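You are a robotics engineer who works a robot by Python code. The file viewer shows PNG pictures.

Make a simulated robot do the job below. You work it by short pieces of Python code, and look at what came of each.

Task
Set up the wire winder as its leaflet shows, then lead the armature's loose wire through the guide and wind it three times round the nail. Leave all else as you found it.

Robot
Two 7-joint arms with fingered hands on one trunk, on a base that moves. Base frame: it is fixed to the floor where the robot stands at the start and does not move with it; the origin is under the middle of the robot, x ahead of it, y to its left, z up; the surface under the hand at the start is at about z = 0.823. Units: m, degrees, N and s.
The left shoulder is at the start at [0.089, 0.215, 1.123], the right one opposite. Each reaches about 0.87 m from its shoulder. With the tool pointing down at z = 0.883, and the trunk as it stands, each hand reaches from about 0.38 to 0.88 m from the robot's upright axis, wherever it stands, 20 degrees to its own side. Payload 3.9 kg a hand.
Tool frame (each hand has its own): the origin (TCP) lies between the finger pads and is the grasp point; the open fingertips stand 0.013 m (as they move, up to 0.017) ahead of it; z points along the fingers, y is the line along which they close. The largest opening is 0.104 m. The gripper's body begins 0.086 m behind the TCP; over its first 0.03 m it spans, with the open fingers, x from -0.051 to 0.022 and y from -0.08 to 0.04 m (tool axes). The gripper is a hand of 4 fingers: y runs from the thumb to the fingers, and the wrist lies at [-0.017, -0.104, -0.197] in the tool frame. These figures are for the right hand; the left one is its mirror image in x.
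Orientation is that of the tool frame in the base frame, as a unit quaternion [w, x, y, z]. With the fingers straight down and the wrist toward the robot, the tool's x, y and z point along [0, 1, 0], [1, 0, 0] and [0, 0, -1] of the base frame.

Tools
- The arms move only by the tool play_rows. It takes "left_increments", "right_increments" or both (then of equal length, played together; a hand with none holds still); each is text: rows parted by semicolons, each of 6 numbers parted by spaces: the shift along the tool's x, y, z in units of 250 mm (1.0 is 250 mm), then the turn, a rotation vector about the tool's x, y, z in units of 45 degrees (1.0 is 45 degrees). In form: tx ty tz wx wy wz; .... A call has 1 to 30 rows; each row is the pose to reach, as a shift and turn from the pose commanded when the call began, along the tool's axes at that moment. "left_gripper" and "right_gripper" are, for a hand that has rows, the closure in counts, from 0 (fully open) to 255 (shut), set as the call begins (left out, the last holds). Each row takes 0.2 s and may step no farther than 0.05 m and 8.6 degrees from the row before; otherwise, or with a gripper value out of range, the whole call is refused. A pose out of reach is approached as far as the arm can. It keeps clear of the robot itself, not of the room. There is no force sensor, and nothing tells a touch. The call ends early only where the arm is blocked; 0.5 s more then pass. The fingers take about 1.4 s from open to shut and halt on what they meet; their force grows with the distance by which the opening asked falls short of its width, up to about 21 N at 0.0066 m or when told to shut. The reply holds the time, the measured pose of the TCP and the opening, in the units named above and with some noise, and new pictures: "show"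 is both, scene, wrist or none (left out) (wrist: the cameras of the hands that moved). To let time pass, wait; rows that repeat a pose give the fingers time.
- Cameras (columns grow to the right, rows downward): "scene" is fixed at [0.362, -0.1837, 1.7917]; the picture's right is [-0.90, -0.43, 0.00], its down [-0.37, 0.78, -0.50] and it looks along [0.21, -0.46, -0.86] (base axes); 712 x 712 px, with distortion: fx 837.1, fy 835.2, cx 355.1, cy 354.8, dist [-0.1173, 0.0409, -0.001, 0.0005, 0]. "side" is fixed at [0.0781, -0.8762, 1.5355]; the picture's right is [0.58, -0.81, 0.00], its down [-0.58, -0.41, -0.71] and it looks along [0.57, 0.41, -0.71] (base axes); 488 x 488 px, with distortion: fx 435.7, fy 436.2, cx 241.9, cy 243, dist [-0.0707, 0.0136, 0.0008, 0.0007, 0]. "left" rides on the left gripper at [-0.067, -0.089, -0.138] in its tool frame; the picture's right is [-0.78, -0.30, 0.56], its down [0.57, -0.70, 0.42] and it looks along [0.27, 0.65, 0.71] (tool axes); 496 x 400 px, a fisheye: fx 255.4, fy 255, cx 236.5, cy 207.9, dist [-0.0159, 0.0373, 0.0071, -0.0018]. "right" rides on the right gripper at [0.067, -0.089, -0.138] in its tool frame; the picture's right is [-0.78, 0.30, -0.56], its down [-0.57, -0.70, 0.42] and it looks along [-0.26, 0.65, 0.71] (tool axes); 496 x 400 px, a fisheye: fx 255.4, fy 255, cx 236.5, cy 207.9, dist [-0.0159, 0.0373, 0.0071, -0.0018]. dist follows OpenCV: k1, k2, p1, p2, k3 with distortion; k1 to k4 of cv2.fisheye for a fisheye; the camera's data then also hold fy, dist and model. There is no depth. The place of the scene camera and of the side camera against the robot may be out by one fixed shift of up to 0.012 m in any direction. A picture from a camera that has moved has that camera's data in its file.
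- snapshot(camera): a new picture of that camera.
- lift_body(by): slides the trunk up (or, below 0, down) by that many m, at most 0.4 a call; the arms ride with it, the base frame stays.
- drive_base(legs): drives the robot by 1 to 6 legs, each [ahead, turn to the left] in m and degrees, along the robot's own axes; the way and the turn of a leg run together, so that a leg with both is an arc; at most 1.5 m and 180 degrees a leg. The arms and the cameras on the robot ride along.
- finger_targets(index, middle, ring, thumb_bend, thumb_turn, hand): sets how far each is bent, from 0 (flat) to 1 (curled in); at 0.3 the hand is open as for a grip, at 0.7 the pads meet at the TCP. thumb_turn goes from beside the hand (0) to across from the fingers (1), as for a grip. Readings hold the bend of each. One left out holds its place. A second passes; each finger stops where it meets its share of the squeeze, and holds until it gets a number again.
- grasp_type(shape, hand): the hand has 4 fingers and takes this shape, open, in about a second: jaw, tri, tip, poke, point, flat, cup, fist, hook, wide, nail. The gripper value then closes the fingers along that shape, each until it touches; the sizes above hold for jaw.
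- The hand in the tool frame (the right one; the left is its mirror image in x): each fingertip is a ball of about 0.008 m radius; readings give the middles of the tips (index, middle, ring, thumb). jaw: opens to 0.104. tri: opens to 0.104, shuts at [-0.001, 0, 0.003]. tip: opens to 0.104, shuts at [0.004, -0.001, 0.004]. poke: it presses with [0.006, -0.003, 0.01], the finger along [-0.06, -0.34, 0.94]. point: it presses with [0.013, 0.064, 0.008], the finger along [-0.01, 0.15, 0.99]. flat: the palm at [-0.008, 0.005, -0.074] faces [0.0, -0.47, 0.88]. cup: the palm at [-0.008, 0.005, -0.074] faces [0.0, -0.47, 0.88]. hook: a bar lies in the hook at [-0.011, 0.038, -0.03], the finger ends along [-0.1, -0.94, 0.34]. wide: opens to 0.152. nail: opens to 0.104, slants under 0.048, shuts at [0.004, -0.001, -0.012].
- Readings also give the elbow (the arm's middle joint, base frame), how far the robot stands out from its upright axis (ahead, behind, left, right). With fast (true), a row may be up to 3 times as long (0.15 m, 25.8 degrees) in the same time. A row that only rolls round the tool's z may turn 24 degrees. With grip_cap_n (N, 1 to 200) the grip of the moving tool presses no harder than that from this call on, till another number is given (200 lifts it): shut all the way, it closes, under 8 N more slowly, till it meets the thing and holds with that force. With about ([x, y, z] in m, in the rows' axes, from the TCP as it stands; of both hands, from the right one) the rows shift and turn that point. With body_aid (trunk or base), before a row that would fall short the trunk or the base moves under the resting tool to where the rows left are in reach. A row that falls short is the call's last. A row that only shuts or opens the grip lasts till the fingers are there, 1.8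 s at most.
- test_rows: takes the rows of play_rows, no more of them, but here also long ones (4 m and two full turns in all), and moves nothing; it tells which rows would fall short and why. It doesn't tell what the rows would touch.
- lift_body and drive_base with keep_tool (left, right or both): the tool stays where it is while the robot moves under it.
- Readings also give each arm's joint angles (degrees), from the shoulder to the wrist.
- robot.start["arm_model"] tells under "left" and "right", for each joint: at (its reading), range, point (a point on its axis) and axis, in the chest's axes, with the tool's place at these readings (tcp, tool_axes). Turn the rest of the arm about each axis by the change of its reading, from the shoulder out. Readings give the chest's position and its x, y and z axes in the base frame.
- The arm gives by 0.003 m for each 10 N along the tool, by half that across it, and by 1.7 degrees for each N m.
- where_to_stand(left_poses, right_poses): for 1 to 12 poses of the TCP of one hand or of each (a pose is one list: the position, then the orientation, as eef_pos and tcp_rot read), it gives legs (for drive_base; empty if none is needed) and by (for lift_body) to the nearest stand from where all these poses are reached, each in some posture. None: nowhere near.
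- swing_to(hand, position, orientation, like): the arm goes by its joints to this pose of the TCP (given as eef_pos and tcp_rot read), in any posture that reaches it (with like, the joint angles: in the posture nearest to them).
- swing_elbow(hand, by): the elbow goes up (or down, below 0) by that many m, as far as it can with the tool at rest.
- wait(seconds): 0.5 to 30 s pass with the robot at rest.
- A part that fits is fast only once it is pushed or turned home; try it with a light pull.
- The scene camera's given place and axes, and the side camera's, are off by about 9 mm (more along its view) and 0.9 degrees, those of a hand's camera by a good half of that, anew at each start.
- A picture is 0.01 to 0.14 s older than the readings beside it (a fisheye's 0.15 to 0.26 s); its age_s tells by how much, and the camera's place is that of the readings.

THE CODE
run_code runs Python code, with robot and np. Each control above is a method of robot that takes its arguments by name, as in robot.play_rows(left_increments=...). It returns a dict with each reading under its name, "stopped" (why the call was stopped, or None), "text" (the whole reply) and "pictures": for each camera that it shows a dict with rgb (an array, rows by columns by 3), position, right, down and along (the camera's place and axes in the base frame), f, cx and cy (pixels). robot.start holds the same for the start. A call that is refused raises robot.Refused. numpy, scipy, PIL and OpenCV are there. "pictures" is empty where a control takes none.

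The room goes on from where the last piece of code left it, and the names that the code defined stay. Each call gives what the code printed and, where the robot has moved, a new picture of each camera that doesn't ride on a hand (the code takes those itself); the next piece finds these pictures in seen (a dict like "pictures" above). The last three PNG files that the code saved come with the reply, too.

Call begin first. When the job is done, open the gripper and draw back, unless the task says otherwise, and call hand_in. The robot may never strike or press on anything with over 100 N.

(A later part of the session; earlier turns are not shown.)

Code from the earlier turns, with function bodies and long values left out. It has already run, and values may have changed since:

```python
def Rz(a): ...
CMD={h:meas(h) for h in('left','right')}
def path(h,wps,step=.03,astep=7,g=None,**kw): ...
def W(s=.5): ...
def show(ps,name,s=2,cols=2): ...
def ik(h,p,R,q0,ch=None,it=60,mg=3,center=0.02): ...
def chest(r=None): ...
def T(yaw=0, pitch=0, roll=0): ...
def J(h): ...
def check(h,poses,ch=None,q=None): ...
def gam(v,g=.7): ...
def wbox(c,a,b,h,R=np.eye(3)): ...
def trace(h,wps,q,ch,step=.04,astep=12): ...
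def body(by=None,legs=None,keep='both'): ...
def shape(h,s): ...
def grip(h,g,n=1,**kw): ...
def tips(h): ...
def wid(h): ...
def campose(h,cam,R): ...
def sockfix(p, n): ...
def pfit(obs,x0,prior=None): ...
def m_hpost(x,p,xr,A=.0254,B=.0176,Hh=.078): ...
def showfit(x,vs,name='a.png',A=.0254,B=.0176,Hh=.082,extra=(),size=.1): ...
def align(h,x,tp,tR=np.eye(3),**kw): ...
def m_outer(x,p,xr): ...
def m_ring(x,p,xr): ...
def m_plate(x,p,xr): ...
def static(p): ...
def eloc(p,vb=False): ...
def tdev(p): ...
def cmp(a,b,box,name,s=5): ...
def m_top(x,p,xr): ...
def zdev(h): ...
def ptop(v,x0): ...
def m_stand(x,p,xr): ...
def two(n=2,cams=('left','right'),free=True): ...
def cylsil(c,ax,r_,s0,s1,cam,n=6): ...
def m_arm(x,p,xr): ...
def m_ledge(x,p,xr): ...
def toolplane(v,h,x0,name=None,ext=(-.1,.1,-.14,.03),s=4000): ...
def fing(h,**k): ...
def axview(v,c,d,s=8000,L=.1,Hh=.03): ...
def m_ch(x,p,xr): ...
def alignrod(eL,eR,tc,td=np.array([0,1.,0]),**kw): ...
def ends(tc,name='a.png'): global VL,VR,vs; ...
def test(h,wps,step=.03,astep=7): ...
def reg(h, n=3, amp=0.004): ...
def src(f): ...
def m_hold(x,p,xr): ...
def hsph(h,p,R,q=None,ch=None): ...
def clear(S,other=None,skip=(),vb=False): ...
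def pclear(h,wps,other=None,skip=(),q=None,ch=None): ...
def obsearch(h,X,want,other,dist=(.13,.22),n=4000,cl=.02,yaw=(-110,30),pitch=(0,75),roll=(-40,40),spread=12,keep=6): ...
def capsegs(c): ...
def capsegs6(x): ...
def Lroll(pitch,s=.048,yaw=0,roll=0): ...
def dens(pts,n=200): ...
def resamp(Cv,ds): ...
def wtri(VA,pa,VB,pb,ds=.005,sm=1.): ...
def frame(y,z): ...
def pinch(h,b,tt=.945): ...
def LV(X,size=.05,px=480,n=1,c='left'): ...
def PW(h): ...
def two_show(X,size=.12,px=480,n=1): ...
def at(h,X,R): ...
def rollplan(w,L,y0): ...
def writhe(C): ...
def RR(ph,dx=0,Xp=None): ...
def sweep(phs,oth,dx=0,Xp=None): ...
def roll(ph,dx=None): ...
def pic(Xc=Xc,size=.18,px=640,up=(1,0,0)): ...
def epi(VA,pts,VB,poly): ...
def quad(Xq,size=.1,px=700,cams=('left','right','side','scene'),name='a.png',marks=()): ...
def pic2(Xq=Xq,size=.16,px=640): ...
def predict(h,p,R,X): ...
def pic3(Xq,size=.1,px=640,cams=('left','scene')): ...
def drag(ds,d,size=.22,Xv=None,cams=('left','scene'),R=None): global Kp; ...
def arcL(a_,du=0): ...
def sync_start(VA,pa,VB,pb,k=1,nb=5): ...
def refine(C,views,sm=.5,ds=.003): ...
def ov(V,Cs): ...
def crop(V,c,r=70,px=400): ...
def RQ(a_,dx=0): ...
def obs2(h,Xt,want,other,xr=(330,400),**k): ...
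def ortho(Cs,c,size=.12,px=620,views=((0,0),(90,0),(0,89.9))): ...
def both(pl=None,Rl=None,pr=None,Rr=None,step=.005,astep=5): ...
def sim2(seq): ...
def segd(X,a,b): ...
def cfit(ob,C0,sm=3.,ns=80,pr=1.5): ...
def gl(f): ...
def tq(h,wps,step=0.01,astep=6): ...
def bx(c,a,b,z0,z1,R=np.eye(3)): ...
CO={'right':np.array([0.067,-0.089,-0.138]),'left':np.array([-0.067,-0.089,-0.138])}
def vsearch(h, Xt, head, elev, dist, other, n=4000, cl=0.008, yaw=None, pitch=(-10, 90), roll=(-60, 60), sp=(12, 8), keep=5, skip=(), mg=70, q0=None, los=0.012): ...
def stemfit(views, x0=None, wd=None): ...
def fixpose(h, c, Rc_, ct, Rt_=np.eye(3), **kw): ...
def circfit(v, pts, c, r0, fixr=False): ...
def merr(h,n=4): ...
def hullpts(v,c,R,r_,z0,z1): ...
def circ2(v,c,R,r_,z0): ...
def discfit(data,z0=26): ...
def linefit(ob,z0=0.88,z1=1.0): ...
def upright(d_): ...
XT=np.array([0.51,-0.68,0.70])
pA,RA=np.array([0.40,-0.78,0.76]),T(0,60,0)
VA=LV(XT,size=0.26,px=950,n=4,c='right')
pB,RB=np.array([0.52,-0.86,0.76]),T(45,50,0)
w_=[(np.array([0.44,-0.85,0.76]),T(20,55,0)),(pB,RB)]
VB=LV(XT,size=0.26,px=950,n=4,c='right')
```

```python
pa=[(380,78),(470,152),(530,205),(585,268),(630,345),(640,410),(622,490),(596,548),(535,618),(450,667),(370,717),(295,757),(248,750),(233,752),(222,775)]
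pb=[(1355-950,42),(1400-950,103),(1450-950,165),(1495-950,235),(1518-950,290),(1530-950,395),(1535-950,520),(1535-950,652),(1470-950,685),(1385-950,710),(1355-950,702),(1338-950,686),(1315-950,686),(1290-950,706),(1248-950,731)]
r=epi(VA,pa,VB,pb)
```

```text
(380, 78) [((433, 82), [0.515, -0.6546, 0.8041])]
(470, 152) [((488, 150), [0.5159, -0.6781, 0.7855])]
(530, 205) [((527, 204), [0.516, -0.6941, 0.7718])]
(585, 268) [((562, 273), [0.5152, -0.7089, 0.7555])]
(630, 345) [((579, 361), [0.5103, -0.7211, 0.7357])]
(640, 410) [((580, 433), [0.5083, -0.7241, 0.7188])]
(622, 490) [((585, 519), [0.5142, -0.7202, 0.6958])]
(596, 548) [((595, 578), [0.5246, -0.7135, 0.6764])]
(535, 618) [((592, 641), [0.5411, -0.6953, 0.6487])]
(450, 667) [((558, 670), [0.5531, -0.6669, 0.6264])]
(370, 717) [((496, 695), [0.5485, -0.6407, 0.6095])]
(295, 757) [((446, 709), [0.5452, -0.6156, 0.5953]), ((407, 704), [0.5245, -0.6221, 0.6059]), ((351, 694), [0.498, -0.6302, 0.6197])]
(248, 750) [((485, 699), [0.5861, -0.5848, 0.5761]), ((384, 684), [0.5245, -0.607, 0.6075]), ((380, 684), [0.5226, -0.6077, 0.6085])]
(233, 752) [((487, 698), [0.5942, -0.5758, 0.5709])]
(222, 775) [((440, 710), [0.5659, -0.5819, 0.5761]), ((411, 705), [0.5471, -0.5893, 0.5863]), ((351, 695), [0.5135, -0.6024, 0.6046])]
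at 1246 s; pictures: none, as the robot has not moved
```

```python
Cg=np.array([0.511,-0.7215,0.732]); Rc=T(20,80,0)@Rz(65); z=Rc[:,2]
print(Rc)
pre=at('right',Cg-z*0.045,Rc)
w_=[(np.array([0.45,-0.83,0.76]),T(25,65,0)@Rz(25)),pre]
lift=[at('right',Cg+z*0.007,Rc),at('right',np.array([0.52,-0.79,0.78]),T(20,80,0)@Rz(55)),at('right',np.array([0.54,-0.80,0.93]),T(20,75,0)@Rz(25)),at('right',np.array([0.57,-0.72,1.09]),T(35,65,0)),at('right',np.array([0.66,-0.58,1.14]),T(70,55,0))]
print(check('right',w_+lift))
print(tq('right',w_,step=0.03))
print([np.round(p+R@CO['right'],3) for p,R in w_+lift[:3]])
```

```text
[[ 0.0033  0.3789  0.9254]
 [ 0.451  -0.8266  0.3368]
 [ 0.8925  0.4162 -0.1736]]
[(array([-15.,  42., -21.,  70.,  29.,  54.,  34.]), np.float64(0.0)), (array([-18.,  19., -17.,  80.,  49.,  43.,  36.]), np.float64(0.0)), (array([ -9.,  18., -19.,  72.,  52.,  43.,  34.]), np.float64(0.0)), (array([-10.,  28., -17.,  76.,  50.,  44.,  36.]), np.float64(0.0)), (array([-16.,  41.,  -8.,  97.,  41.,  33.,  23.]), np.float64(0.0)), (array([ -7.,  74., -11., 107.,  32.,  29.,  37.]), np.float64(0.0)), (array([ 59.,  63., -65.,  65.,   7.,  59.,  76.]), np.float64(0.0))]
every row is in reach
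[array([ 0.275, -0.803,  0.771]), array([ 0.306, -0.684,  0.781]), array([ 0.355, -0.667,  0.772]), array([ 0.354, -0.737,  0.803]), array([ 0.368, -0.765,  0.914])]
at 1246 s; pictures: scene, side
```

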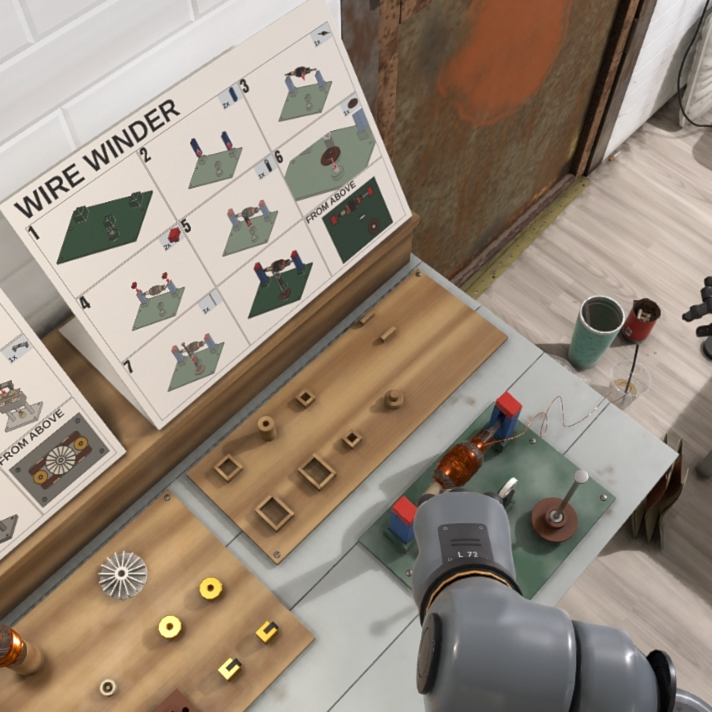

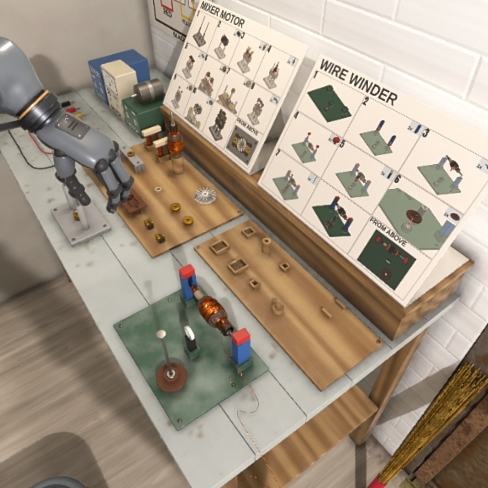

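```python
path('right',w_,step=0.02)
pinch('right',.64);W(0.5)
Vq=quad(Cg,size=0.14,px=800,cams=('right','side'),marks=[Cg,PW('right')])
print(J('right'))
```

```text
pinch 0.64 [0.0077 0.015  0.0041] [ 0.0076 -0.0186  0.0032] [0.64, 0.93, 0.95, 0.63, 0.96]
[-18.2, 17.7, -15.0, 80.7, 45.3, 41.7, 37.5]
at 1250 s; pictures: scene, side, a.png
```

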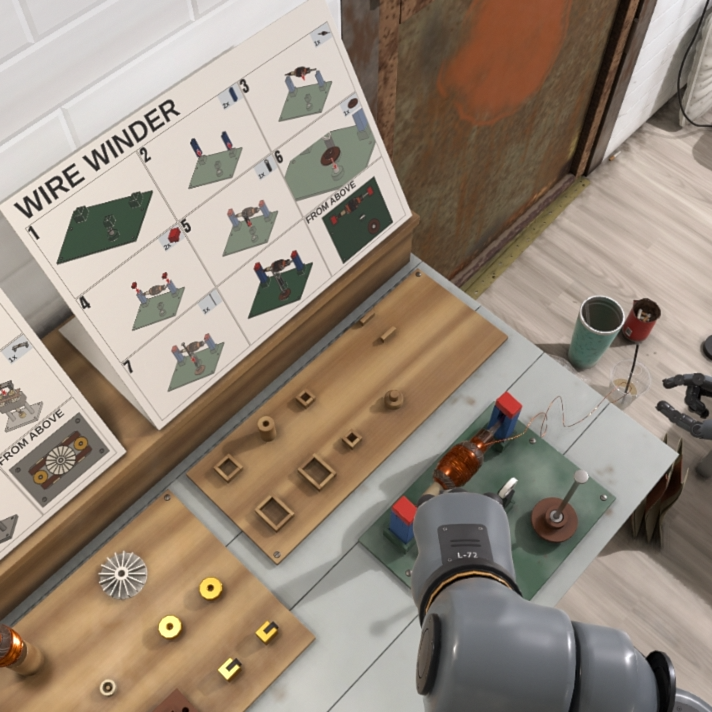

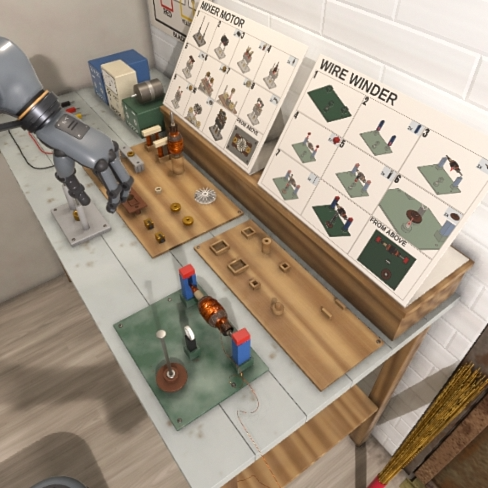

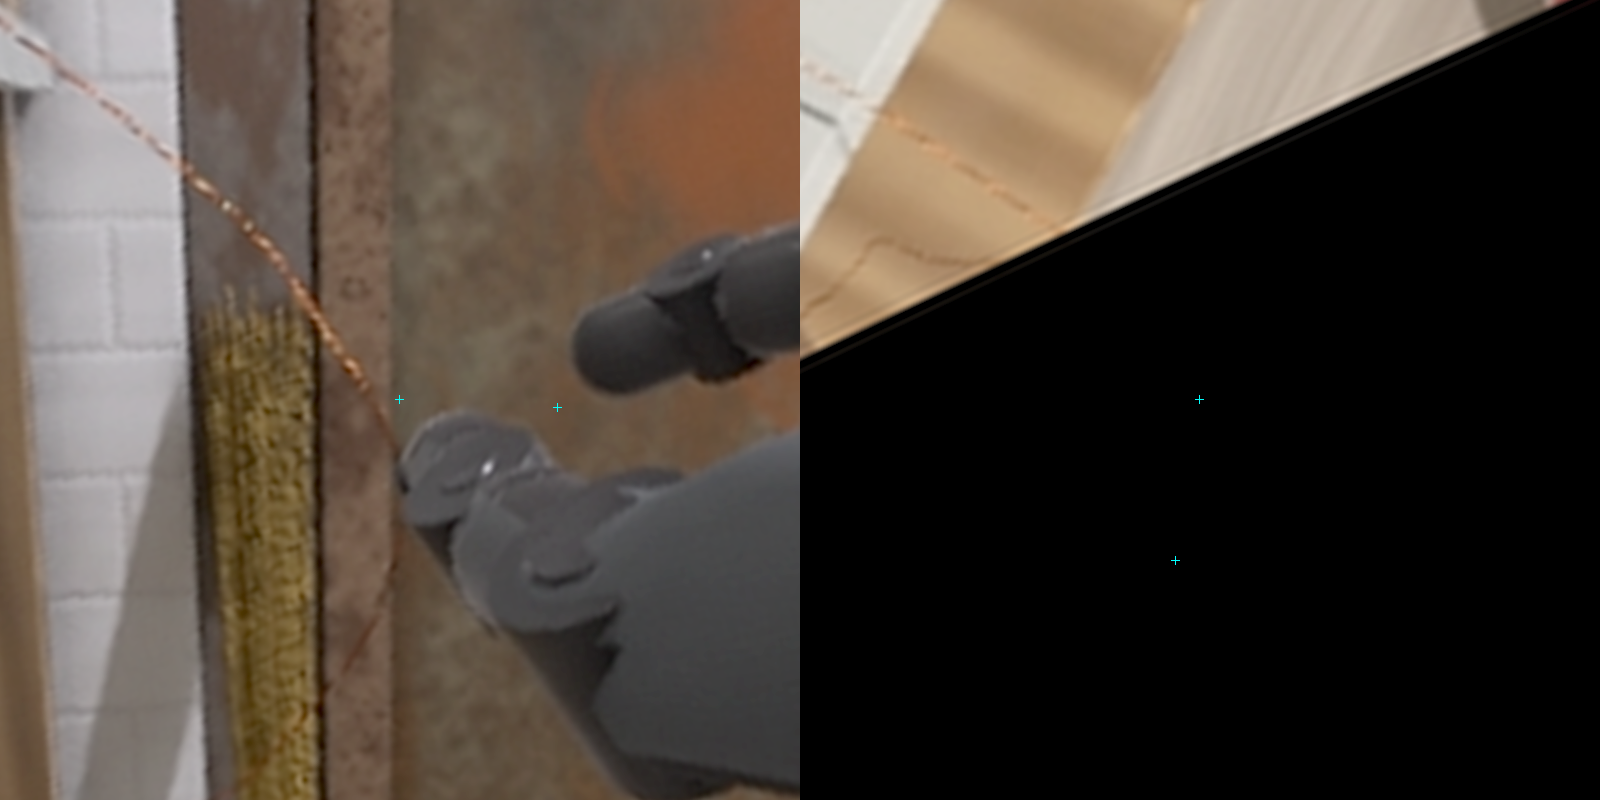

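```python
pc=[(60,70),(170,155),(250,228),(315,315),(365,388),(398,460),(395,560),(345,670)]
r=epi(Vq[0],pc,VB,pb)
Xw=cfit([(Vq[0],pc,1),(VA,pa[1:8],1),(VB,pb[1:7],1)],[(0.515,-0.66,0.80),(0.516,-0.68,0.784),(0.516,-0.70,0.765),(0.513,-0.715,0.742),(0.51,-0.722,0.72),(0.514,-0.72,0.696),(0.525,-0.712,0.673)])
print(Xw[::6])
```

```text
(60, 70) [((483, 143), [0.5229, -0.6665, 0.7879])]
(170, 155) [((522, 195), [0.5225, -0.6839, 0.774])]
(250, 228) [((551, 247), [0.5216, -0.697, 0.7613])]
(315, 315) [((573, 310), [0.5198, -0.7079, 0.746])]
(365, 388) [((579, 366), [0.515, -0.716, 0.7335])]
(398, 460) [((580, 421), [0.5109, -0.7212, 0.721])]
(395, 560) [((582, 497), [0.5124, -0.7209, 0.7019])]
(345, 670) [((596, 583), [0.525, -0.7134, 0.6749])]
[array([ 4., 12.,  2.,  0.,  9.,  3.,  1.,  1.]), array([14., 14.,  0., 16.,  4.,  3.,  1.]), array([1., 0., 0., 0., 2., 1.])]
[[ 0.5283 -0.6436  0.8001]
 [ 0.5228 -0.6654  0.7891]
 [ 0.52   -0.6845  0.7762]
 [ 0.5216 -0.6982  0.7601]
 [ 0.5248 -0.7063  0.7473]
 [ 0.5245 -0.709   0.7464]
 [ 0.5202 -0.7089  0.754 ]
 [ 0.5157 -0.7105  0.7537]
 [ 0.5135 -0.7161  0.7376]
 [ 0.512  -0.722   0.7209]
 [ 0.5103 -0.7246  0.7144]
 [ 0.511  -0.7235  0.7082]
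 [ 0.5159 -0.7188  0.6936]
 [ 0.5235 -0.7122  0.6732]]
at 1250 s; pictures: none, as the robot has not moved
```

```python
Cg=np.array([0.514,-0.717,0.733])
path('right',[at('right',Cg-z*0.02,Rc),at('right',Cg+z*0.011,Rc)],step=0.008)
Vq=quad(Cg,size=0.12,px=700,cams=('right',),marks=[Cg,PW('right')],name='b.png')
for b in (.69,.714,.745): pinch('right',b)
p,R=CMD['right']
path('right',[(p+[0.0,-0.035,0.035],R)],step=0.008);W(0.5)
Vq=quad(PW('right'),size=0.25,px=800,cams=('right','side'))
```

```text
pinch 0.69 [0.0081 0.008  0.0045] [ 0.0073 -0.0113  0.0038] [0.69, 0.93, 0.95, 0.68, 0.97]
pinch 0.714 [0.0071 0.0063 0.0027] [ 0.0059 -0.0095  0.0036] [0.71, 0.93, 0.95, 0.71, 0.97]
pinch 0.745 [0.007  0.0062 0.0011] [ 0.0085 -0.0068  0.0017] [0.71, 0.93, 0.95, 0.72, 0.97]
at 1258 s; pictures: scene, side, b.png, a.png
```

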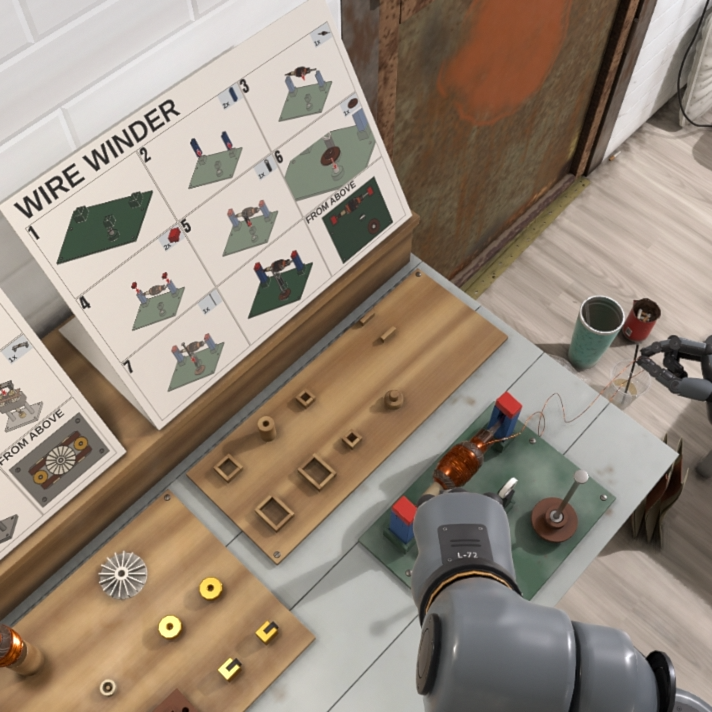

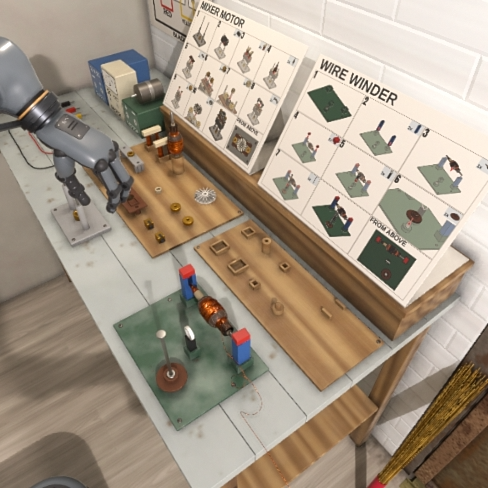

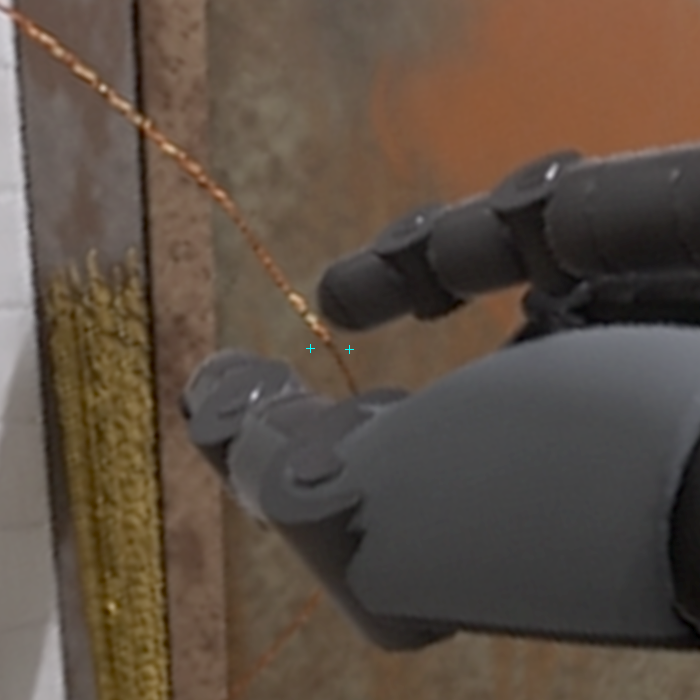

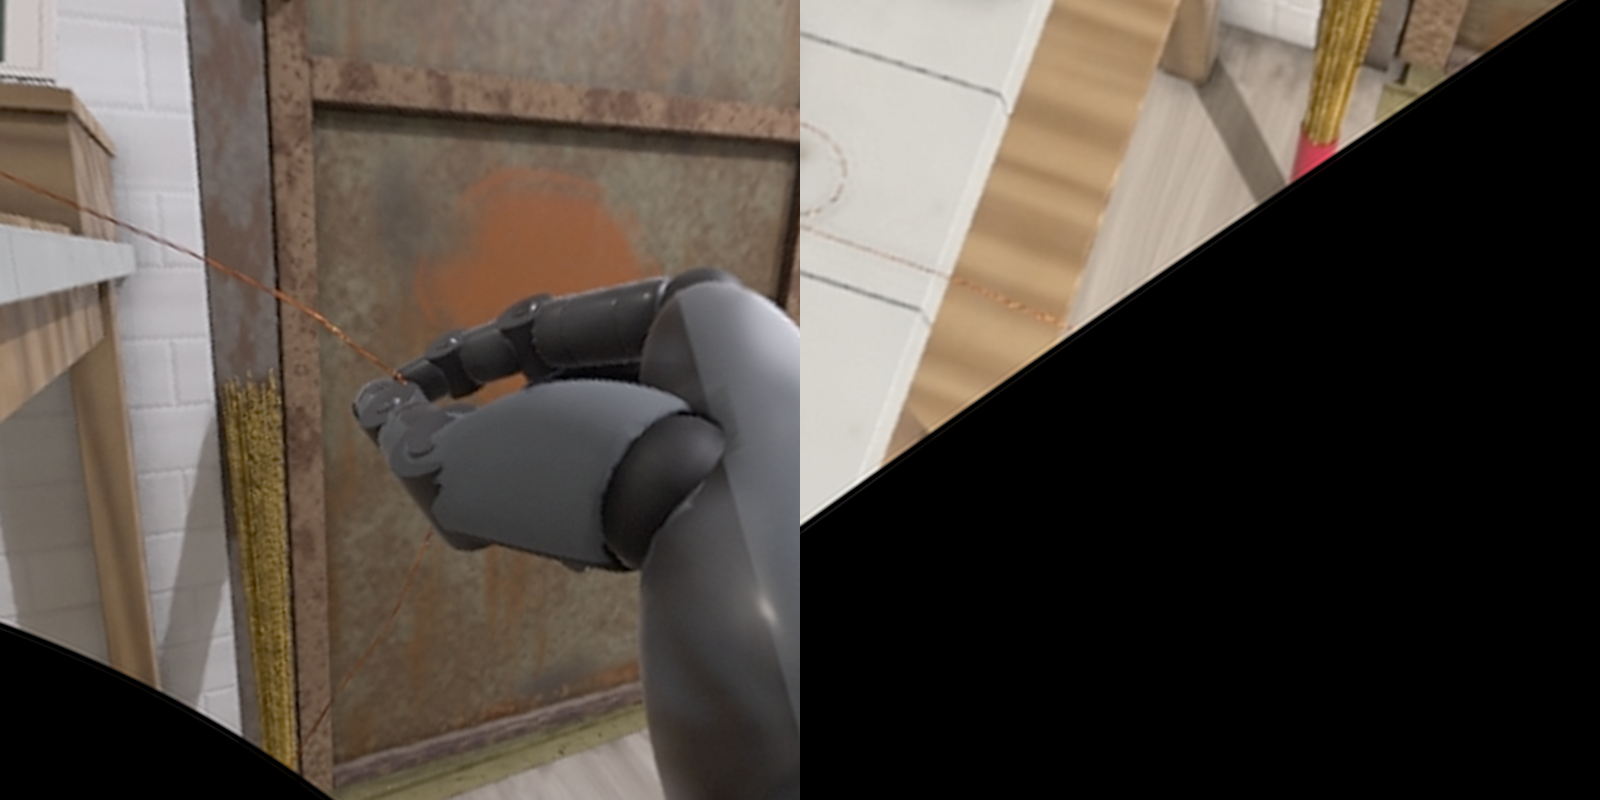

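```python
w_=[at('right',np.array([0.53,-0.785,0.84]),T(20,80,0)@Rz(45)),at('right',np.array([0.54,-0.79,0.96]),T(20,75,0)@Rz(20))]
path('right',w_,step=0.012,astep=4);W(1)
Vq=quad(PW('right')+[0,0.02,-0.07],size=0.36,px=800,cams=('right','left','side','scene'))
```

```text
at 1263 s; pictures: scene, side, a.png
```

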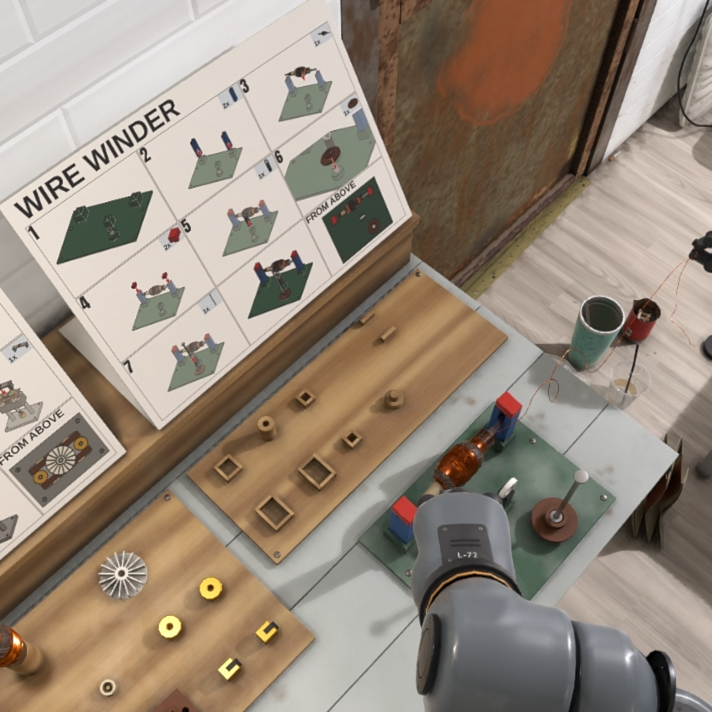

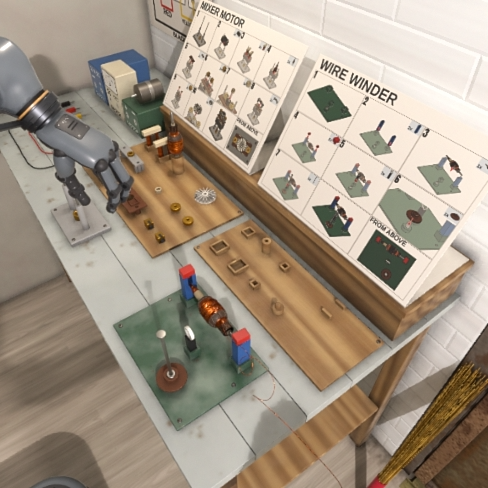

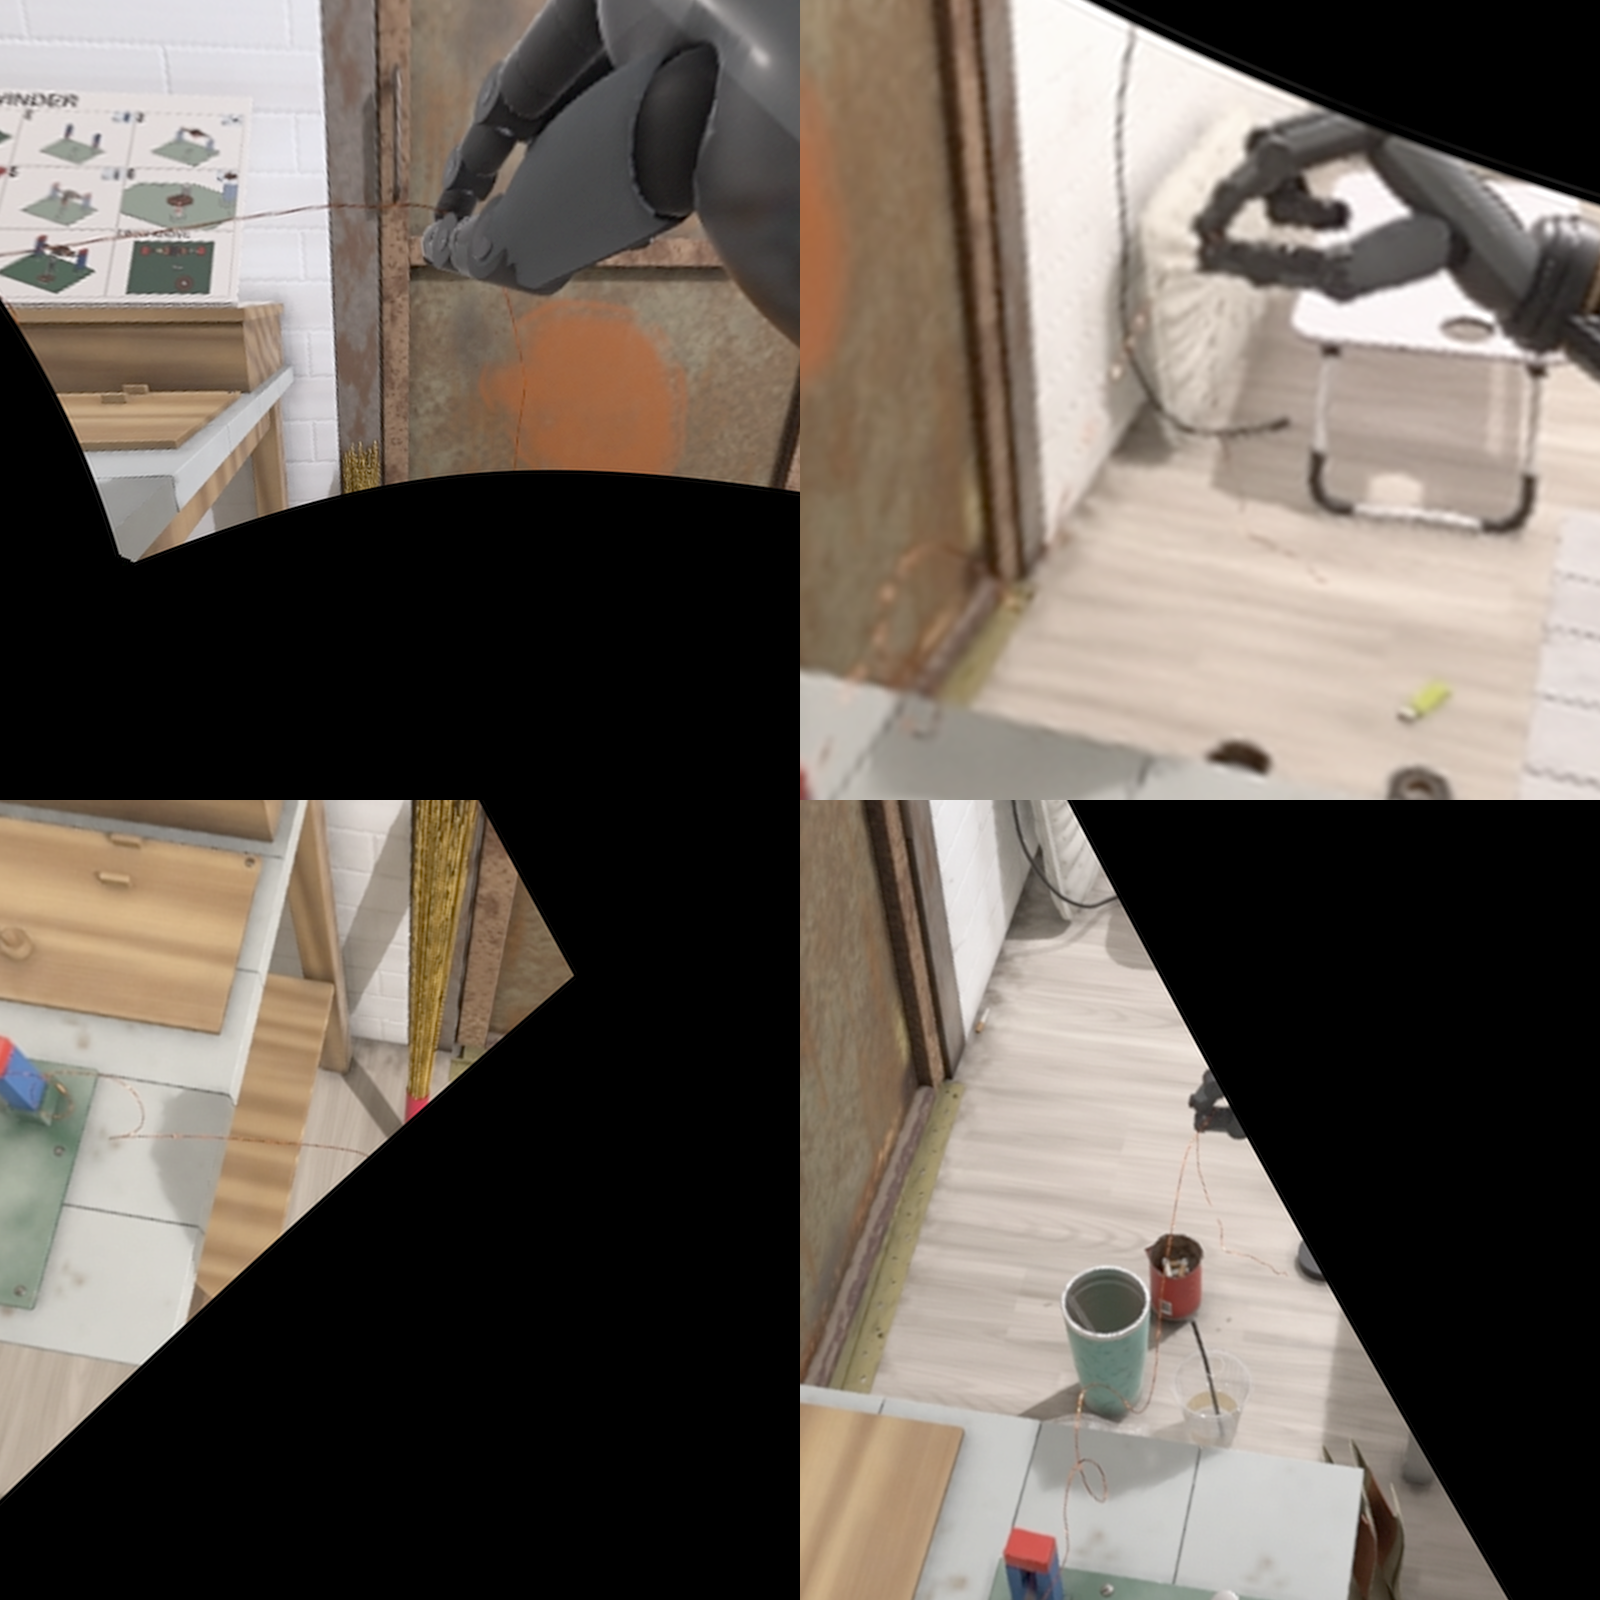

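```python
w_=[at('right',np.array([0.56,-0.74,1.06]),T(25,70,0)@Rz(5)),at('right',np.array([0.60,-0.63,1.14]),T(40,60,0))]
print(check('right',w_),tq('right',w_))
path('right',w_,step=0.012,astep=4);W(1)
Vq=quad(PW('right')+[0,0.0,-0.10],size=0.34,px=800,cams=('right','left','side','scene'))
```

```text
[(array([-14.,  52.,  -2., 111.,  27.,  20.,  30.]), np.float64(0.0)), (array([ 12.,  76., -21., 112.,  29.,  15.,  45.]), np.float64(0.0))] every row is in reach
at 1270 s; pictures: scene, side, a.png
```

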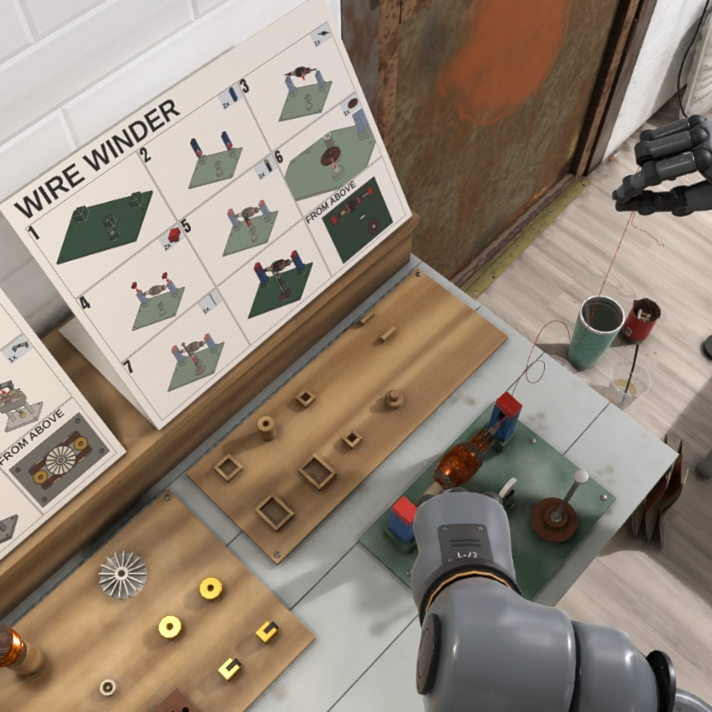

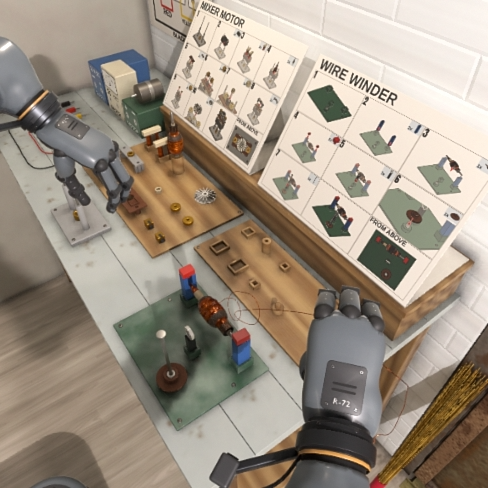

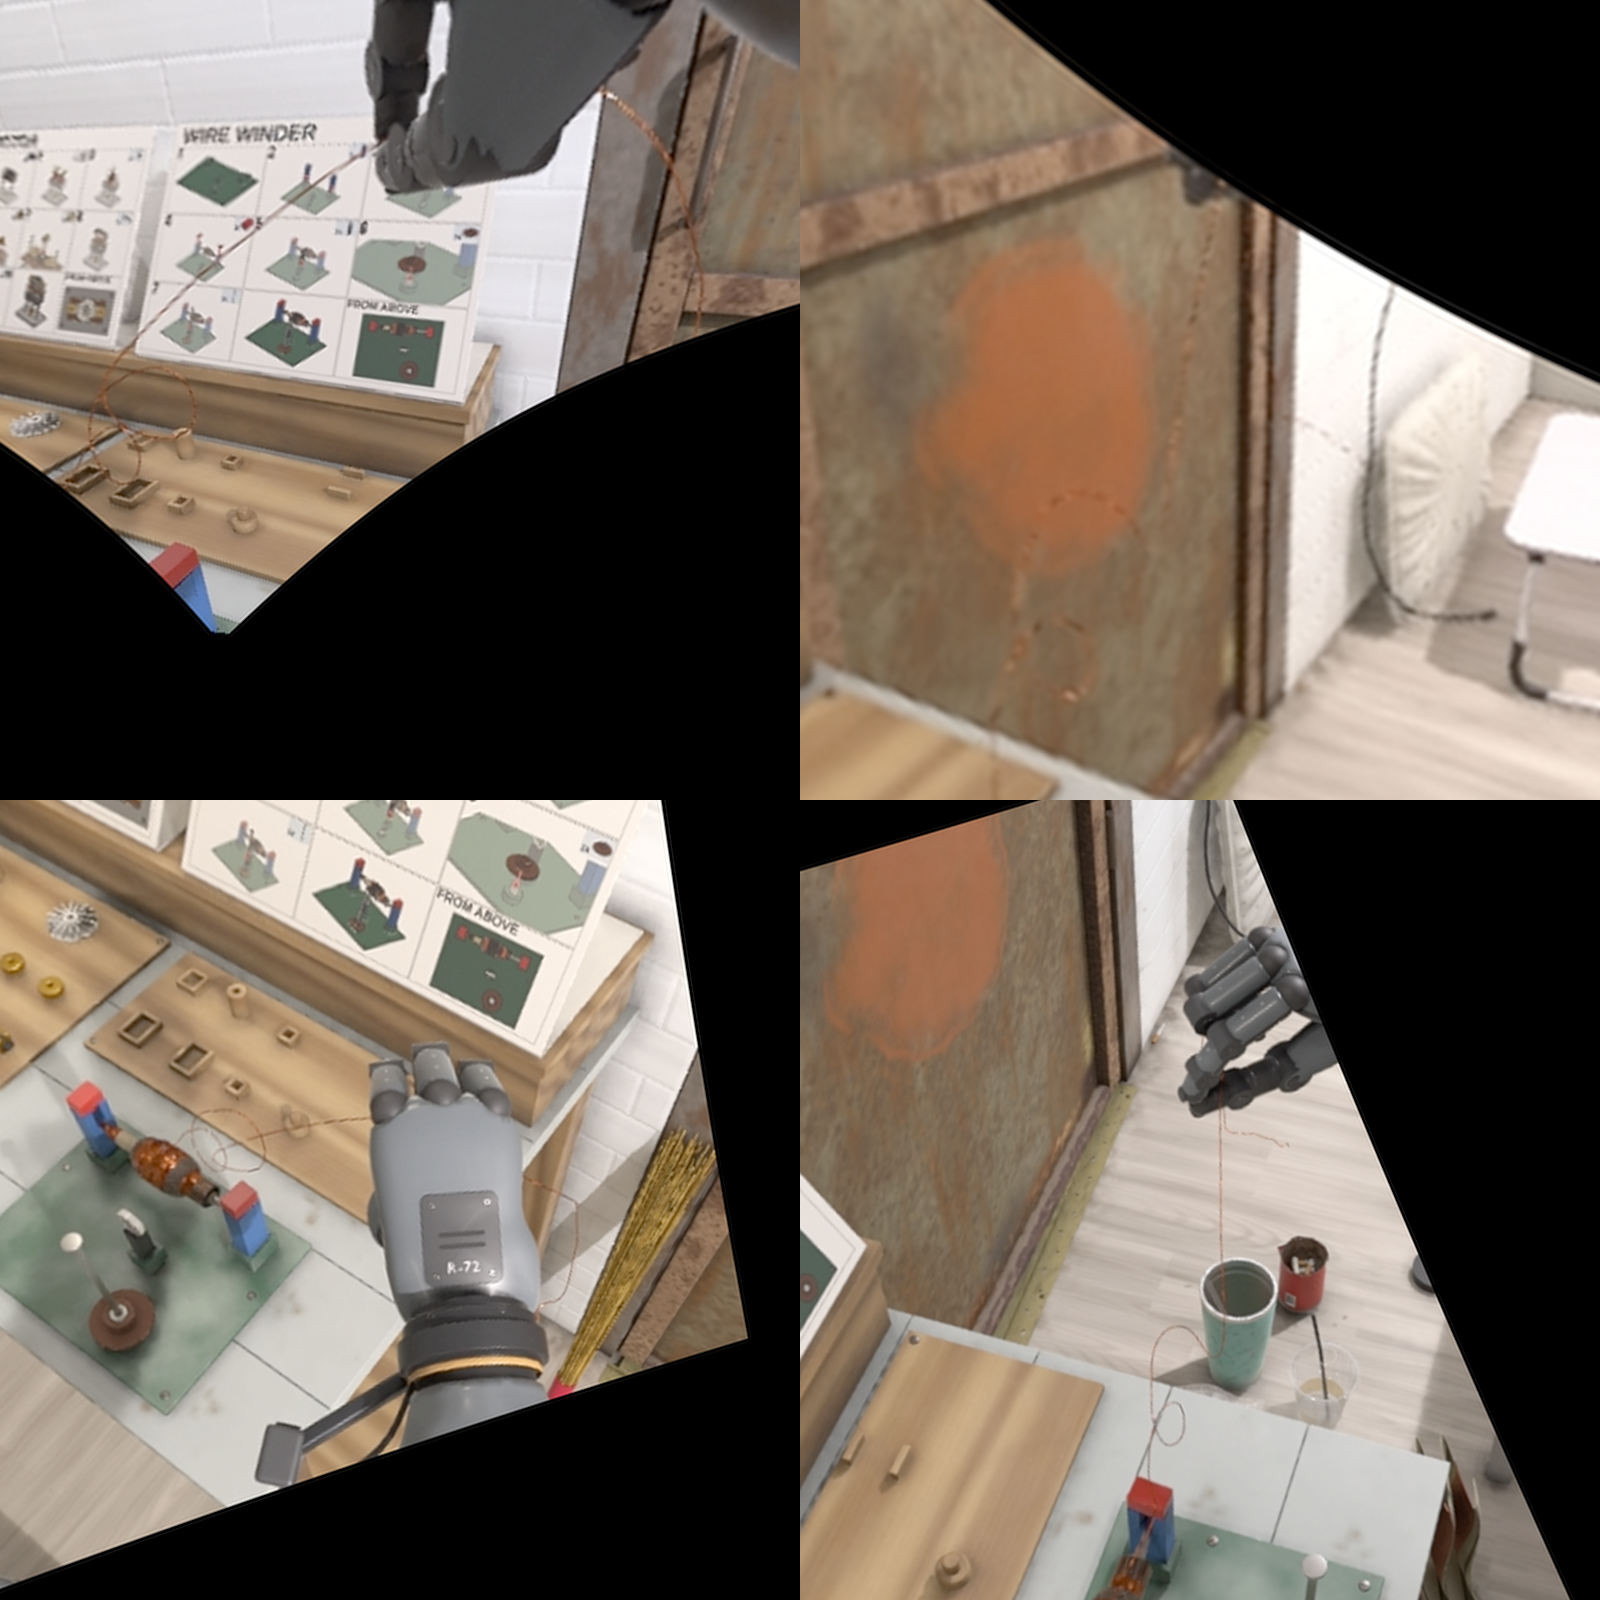

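```python
w_=[at('right',np.array([0.52,-0.64,1.13]),T(20,60,0)@Rz(-20))]
print(check('right',w_),tq('right',w_))
path('right',w_,step=0.01,astep=4);W(1)
Vq=quad(PW('right')+[0,-0.06,-0.10],size=0.30,px=800,cams=('right','left','side','scene'))
```

```text
[(array([-17.,  66.,   2., 131.,  10.,   2.,  36.]), np.float64(0.0))] every row is in reach
at 1274 s; pictures: scene, side, a.png
```

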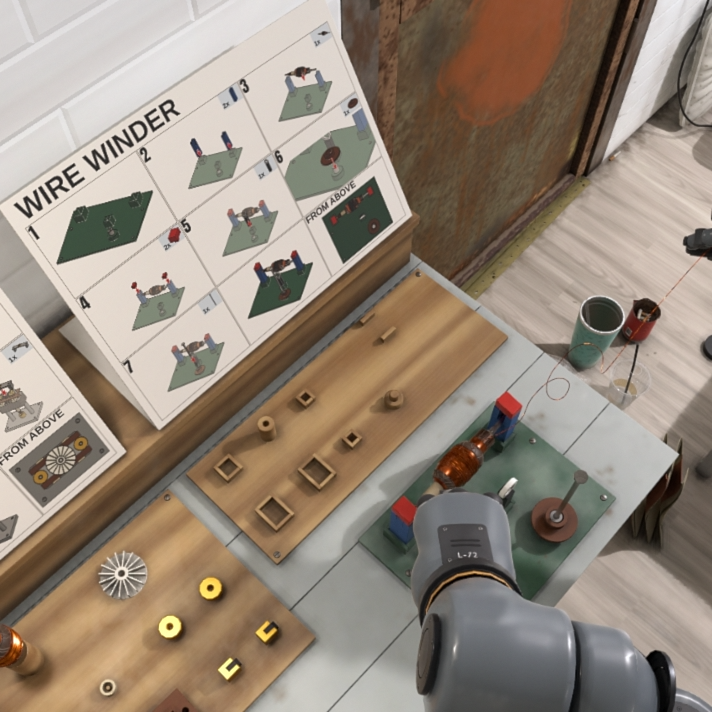

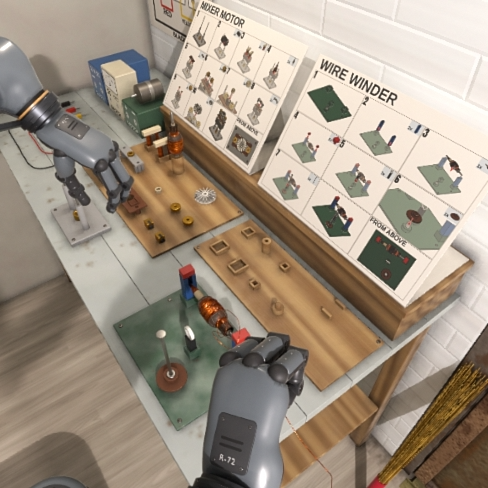

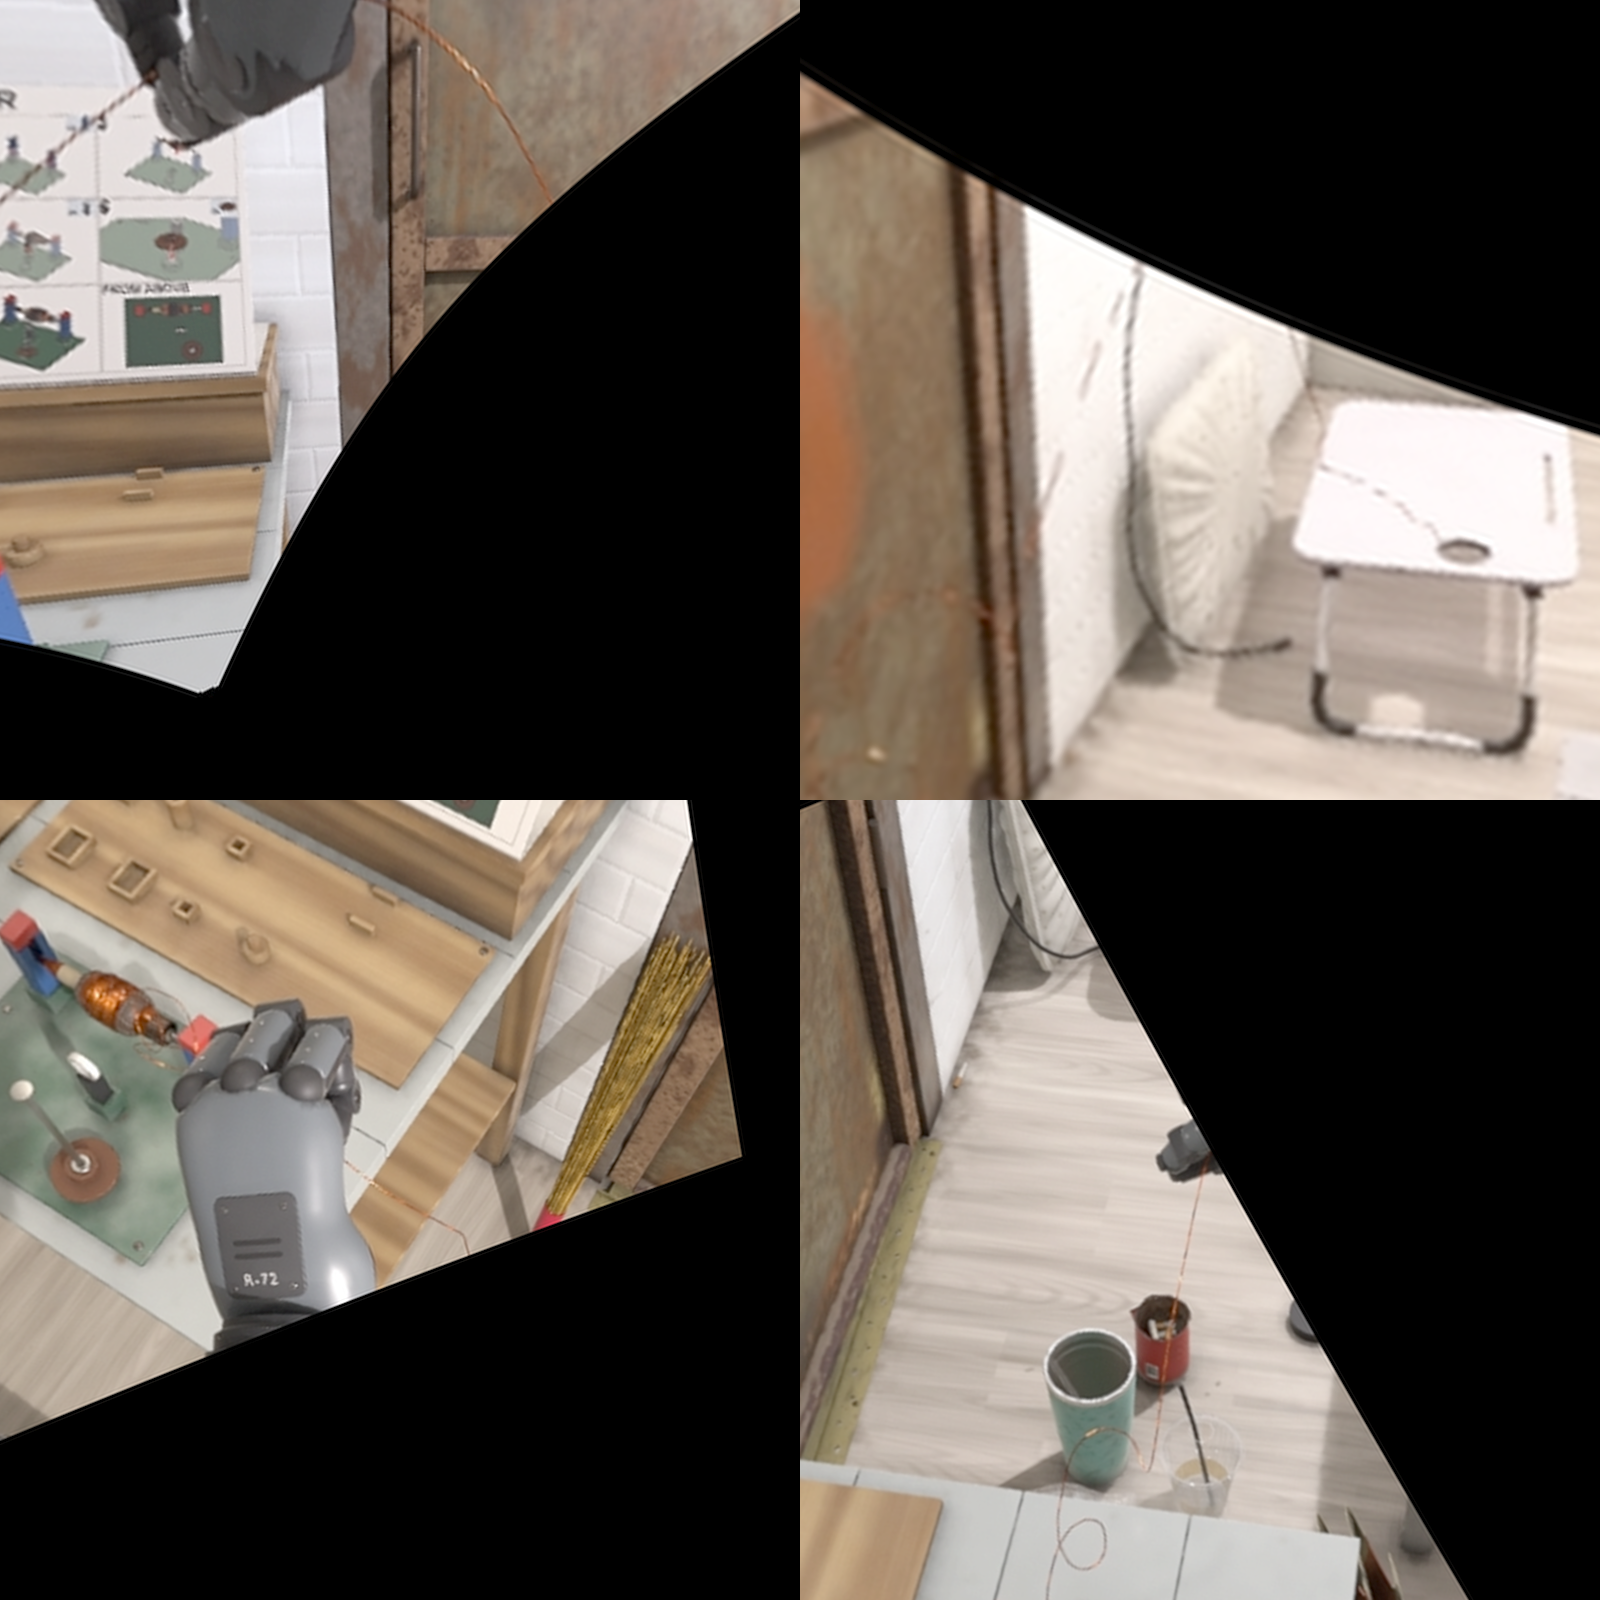

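```python
print(PW('right'), CMD['right'], CMD['left'])
```

```text
[ 0.52 -0.64  1.13] (array([ 0.5219, -0.6459,  1.134 ]), array([[-0.4821,  0.3245,  0.8138],
       [ 0.8245,  0.4821,  0.2962],
       [-0.2962,  0.8138, -0.5   ]])) (array([ 0.48, -0.25,  1.1 ]), array([[ 0.7071,  0.7071,  0.    ],
       [ 0.7071, -0.7071,  0.    ],
       [ 0.    , -0.    , -1.    ]]))
at 1274 s; pictures: none, as the robot has not moved
```

```python
vs=two(2,('left','right','side','scene'))
show([gam(v,.7) for v in vs[:2]],'a.png',2,2)
show([gam(vs[2],.7)],'b.png',2,1)
show([gam(vs[3],.7)],'c.png',1.5,1)
```

```text
at 1274 s; pictures: a.png, b.png, c.png
```

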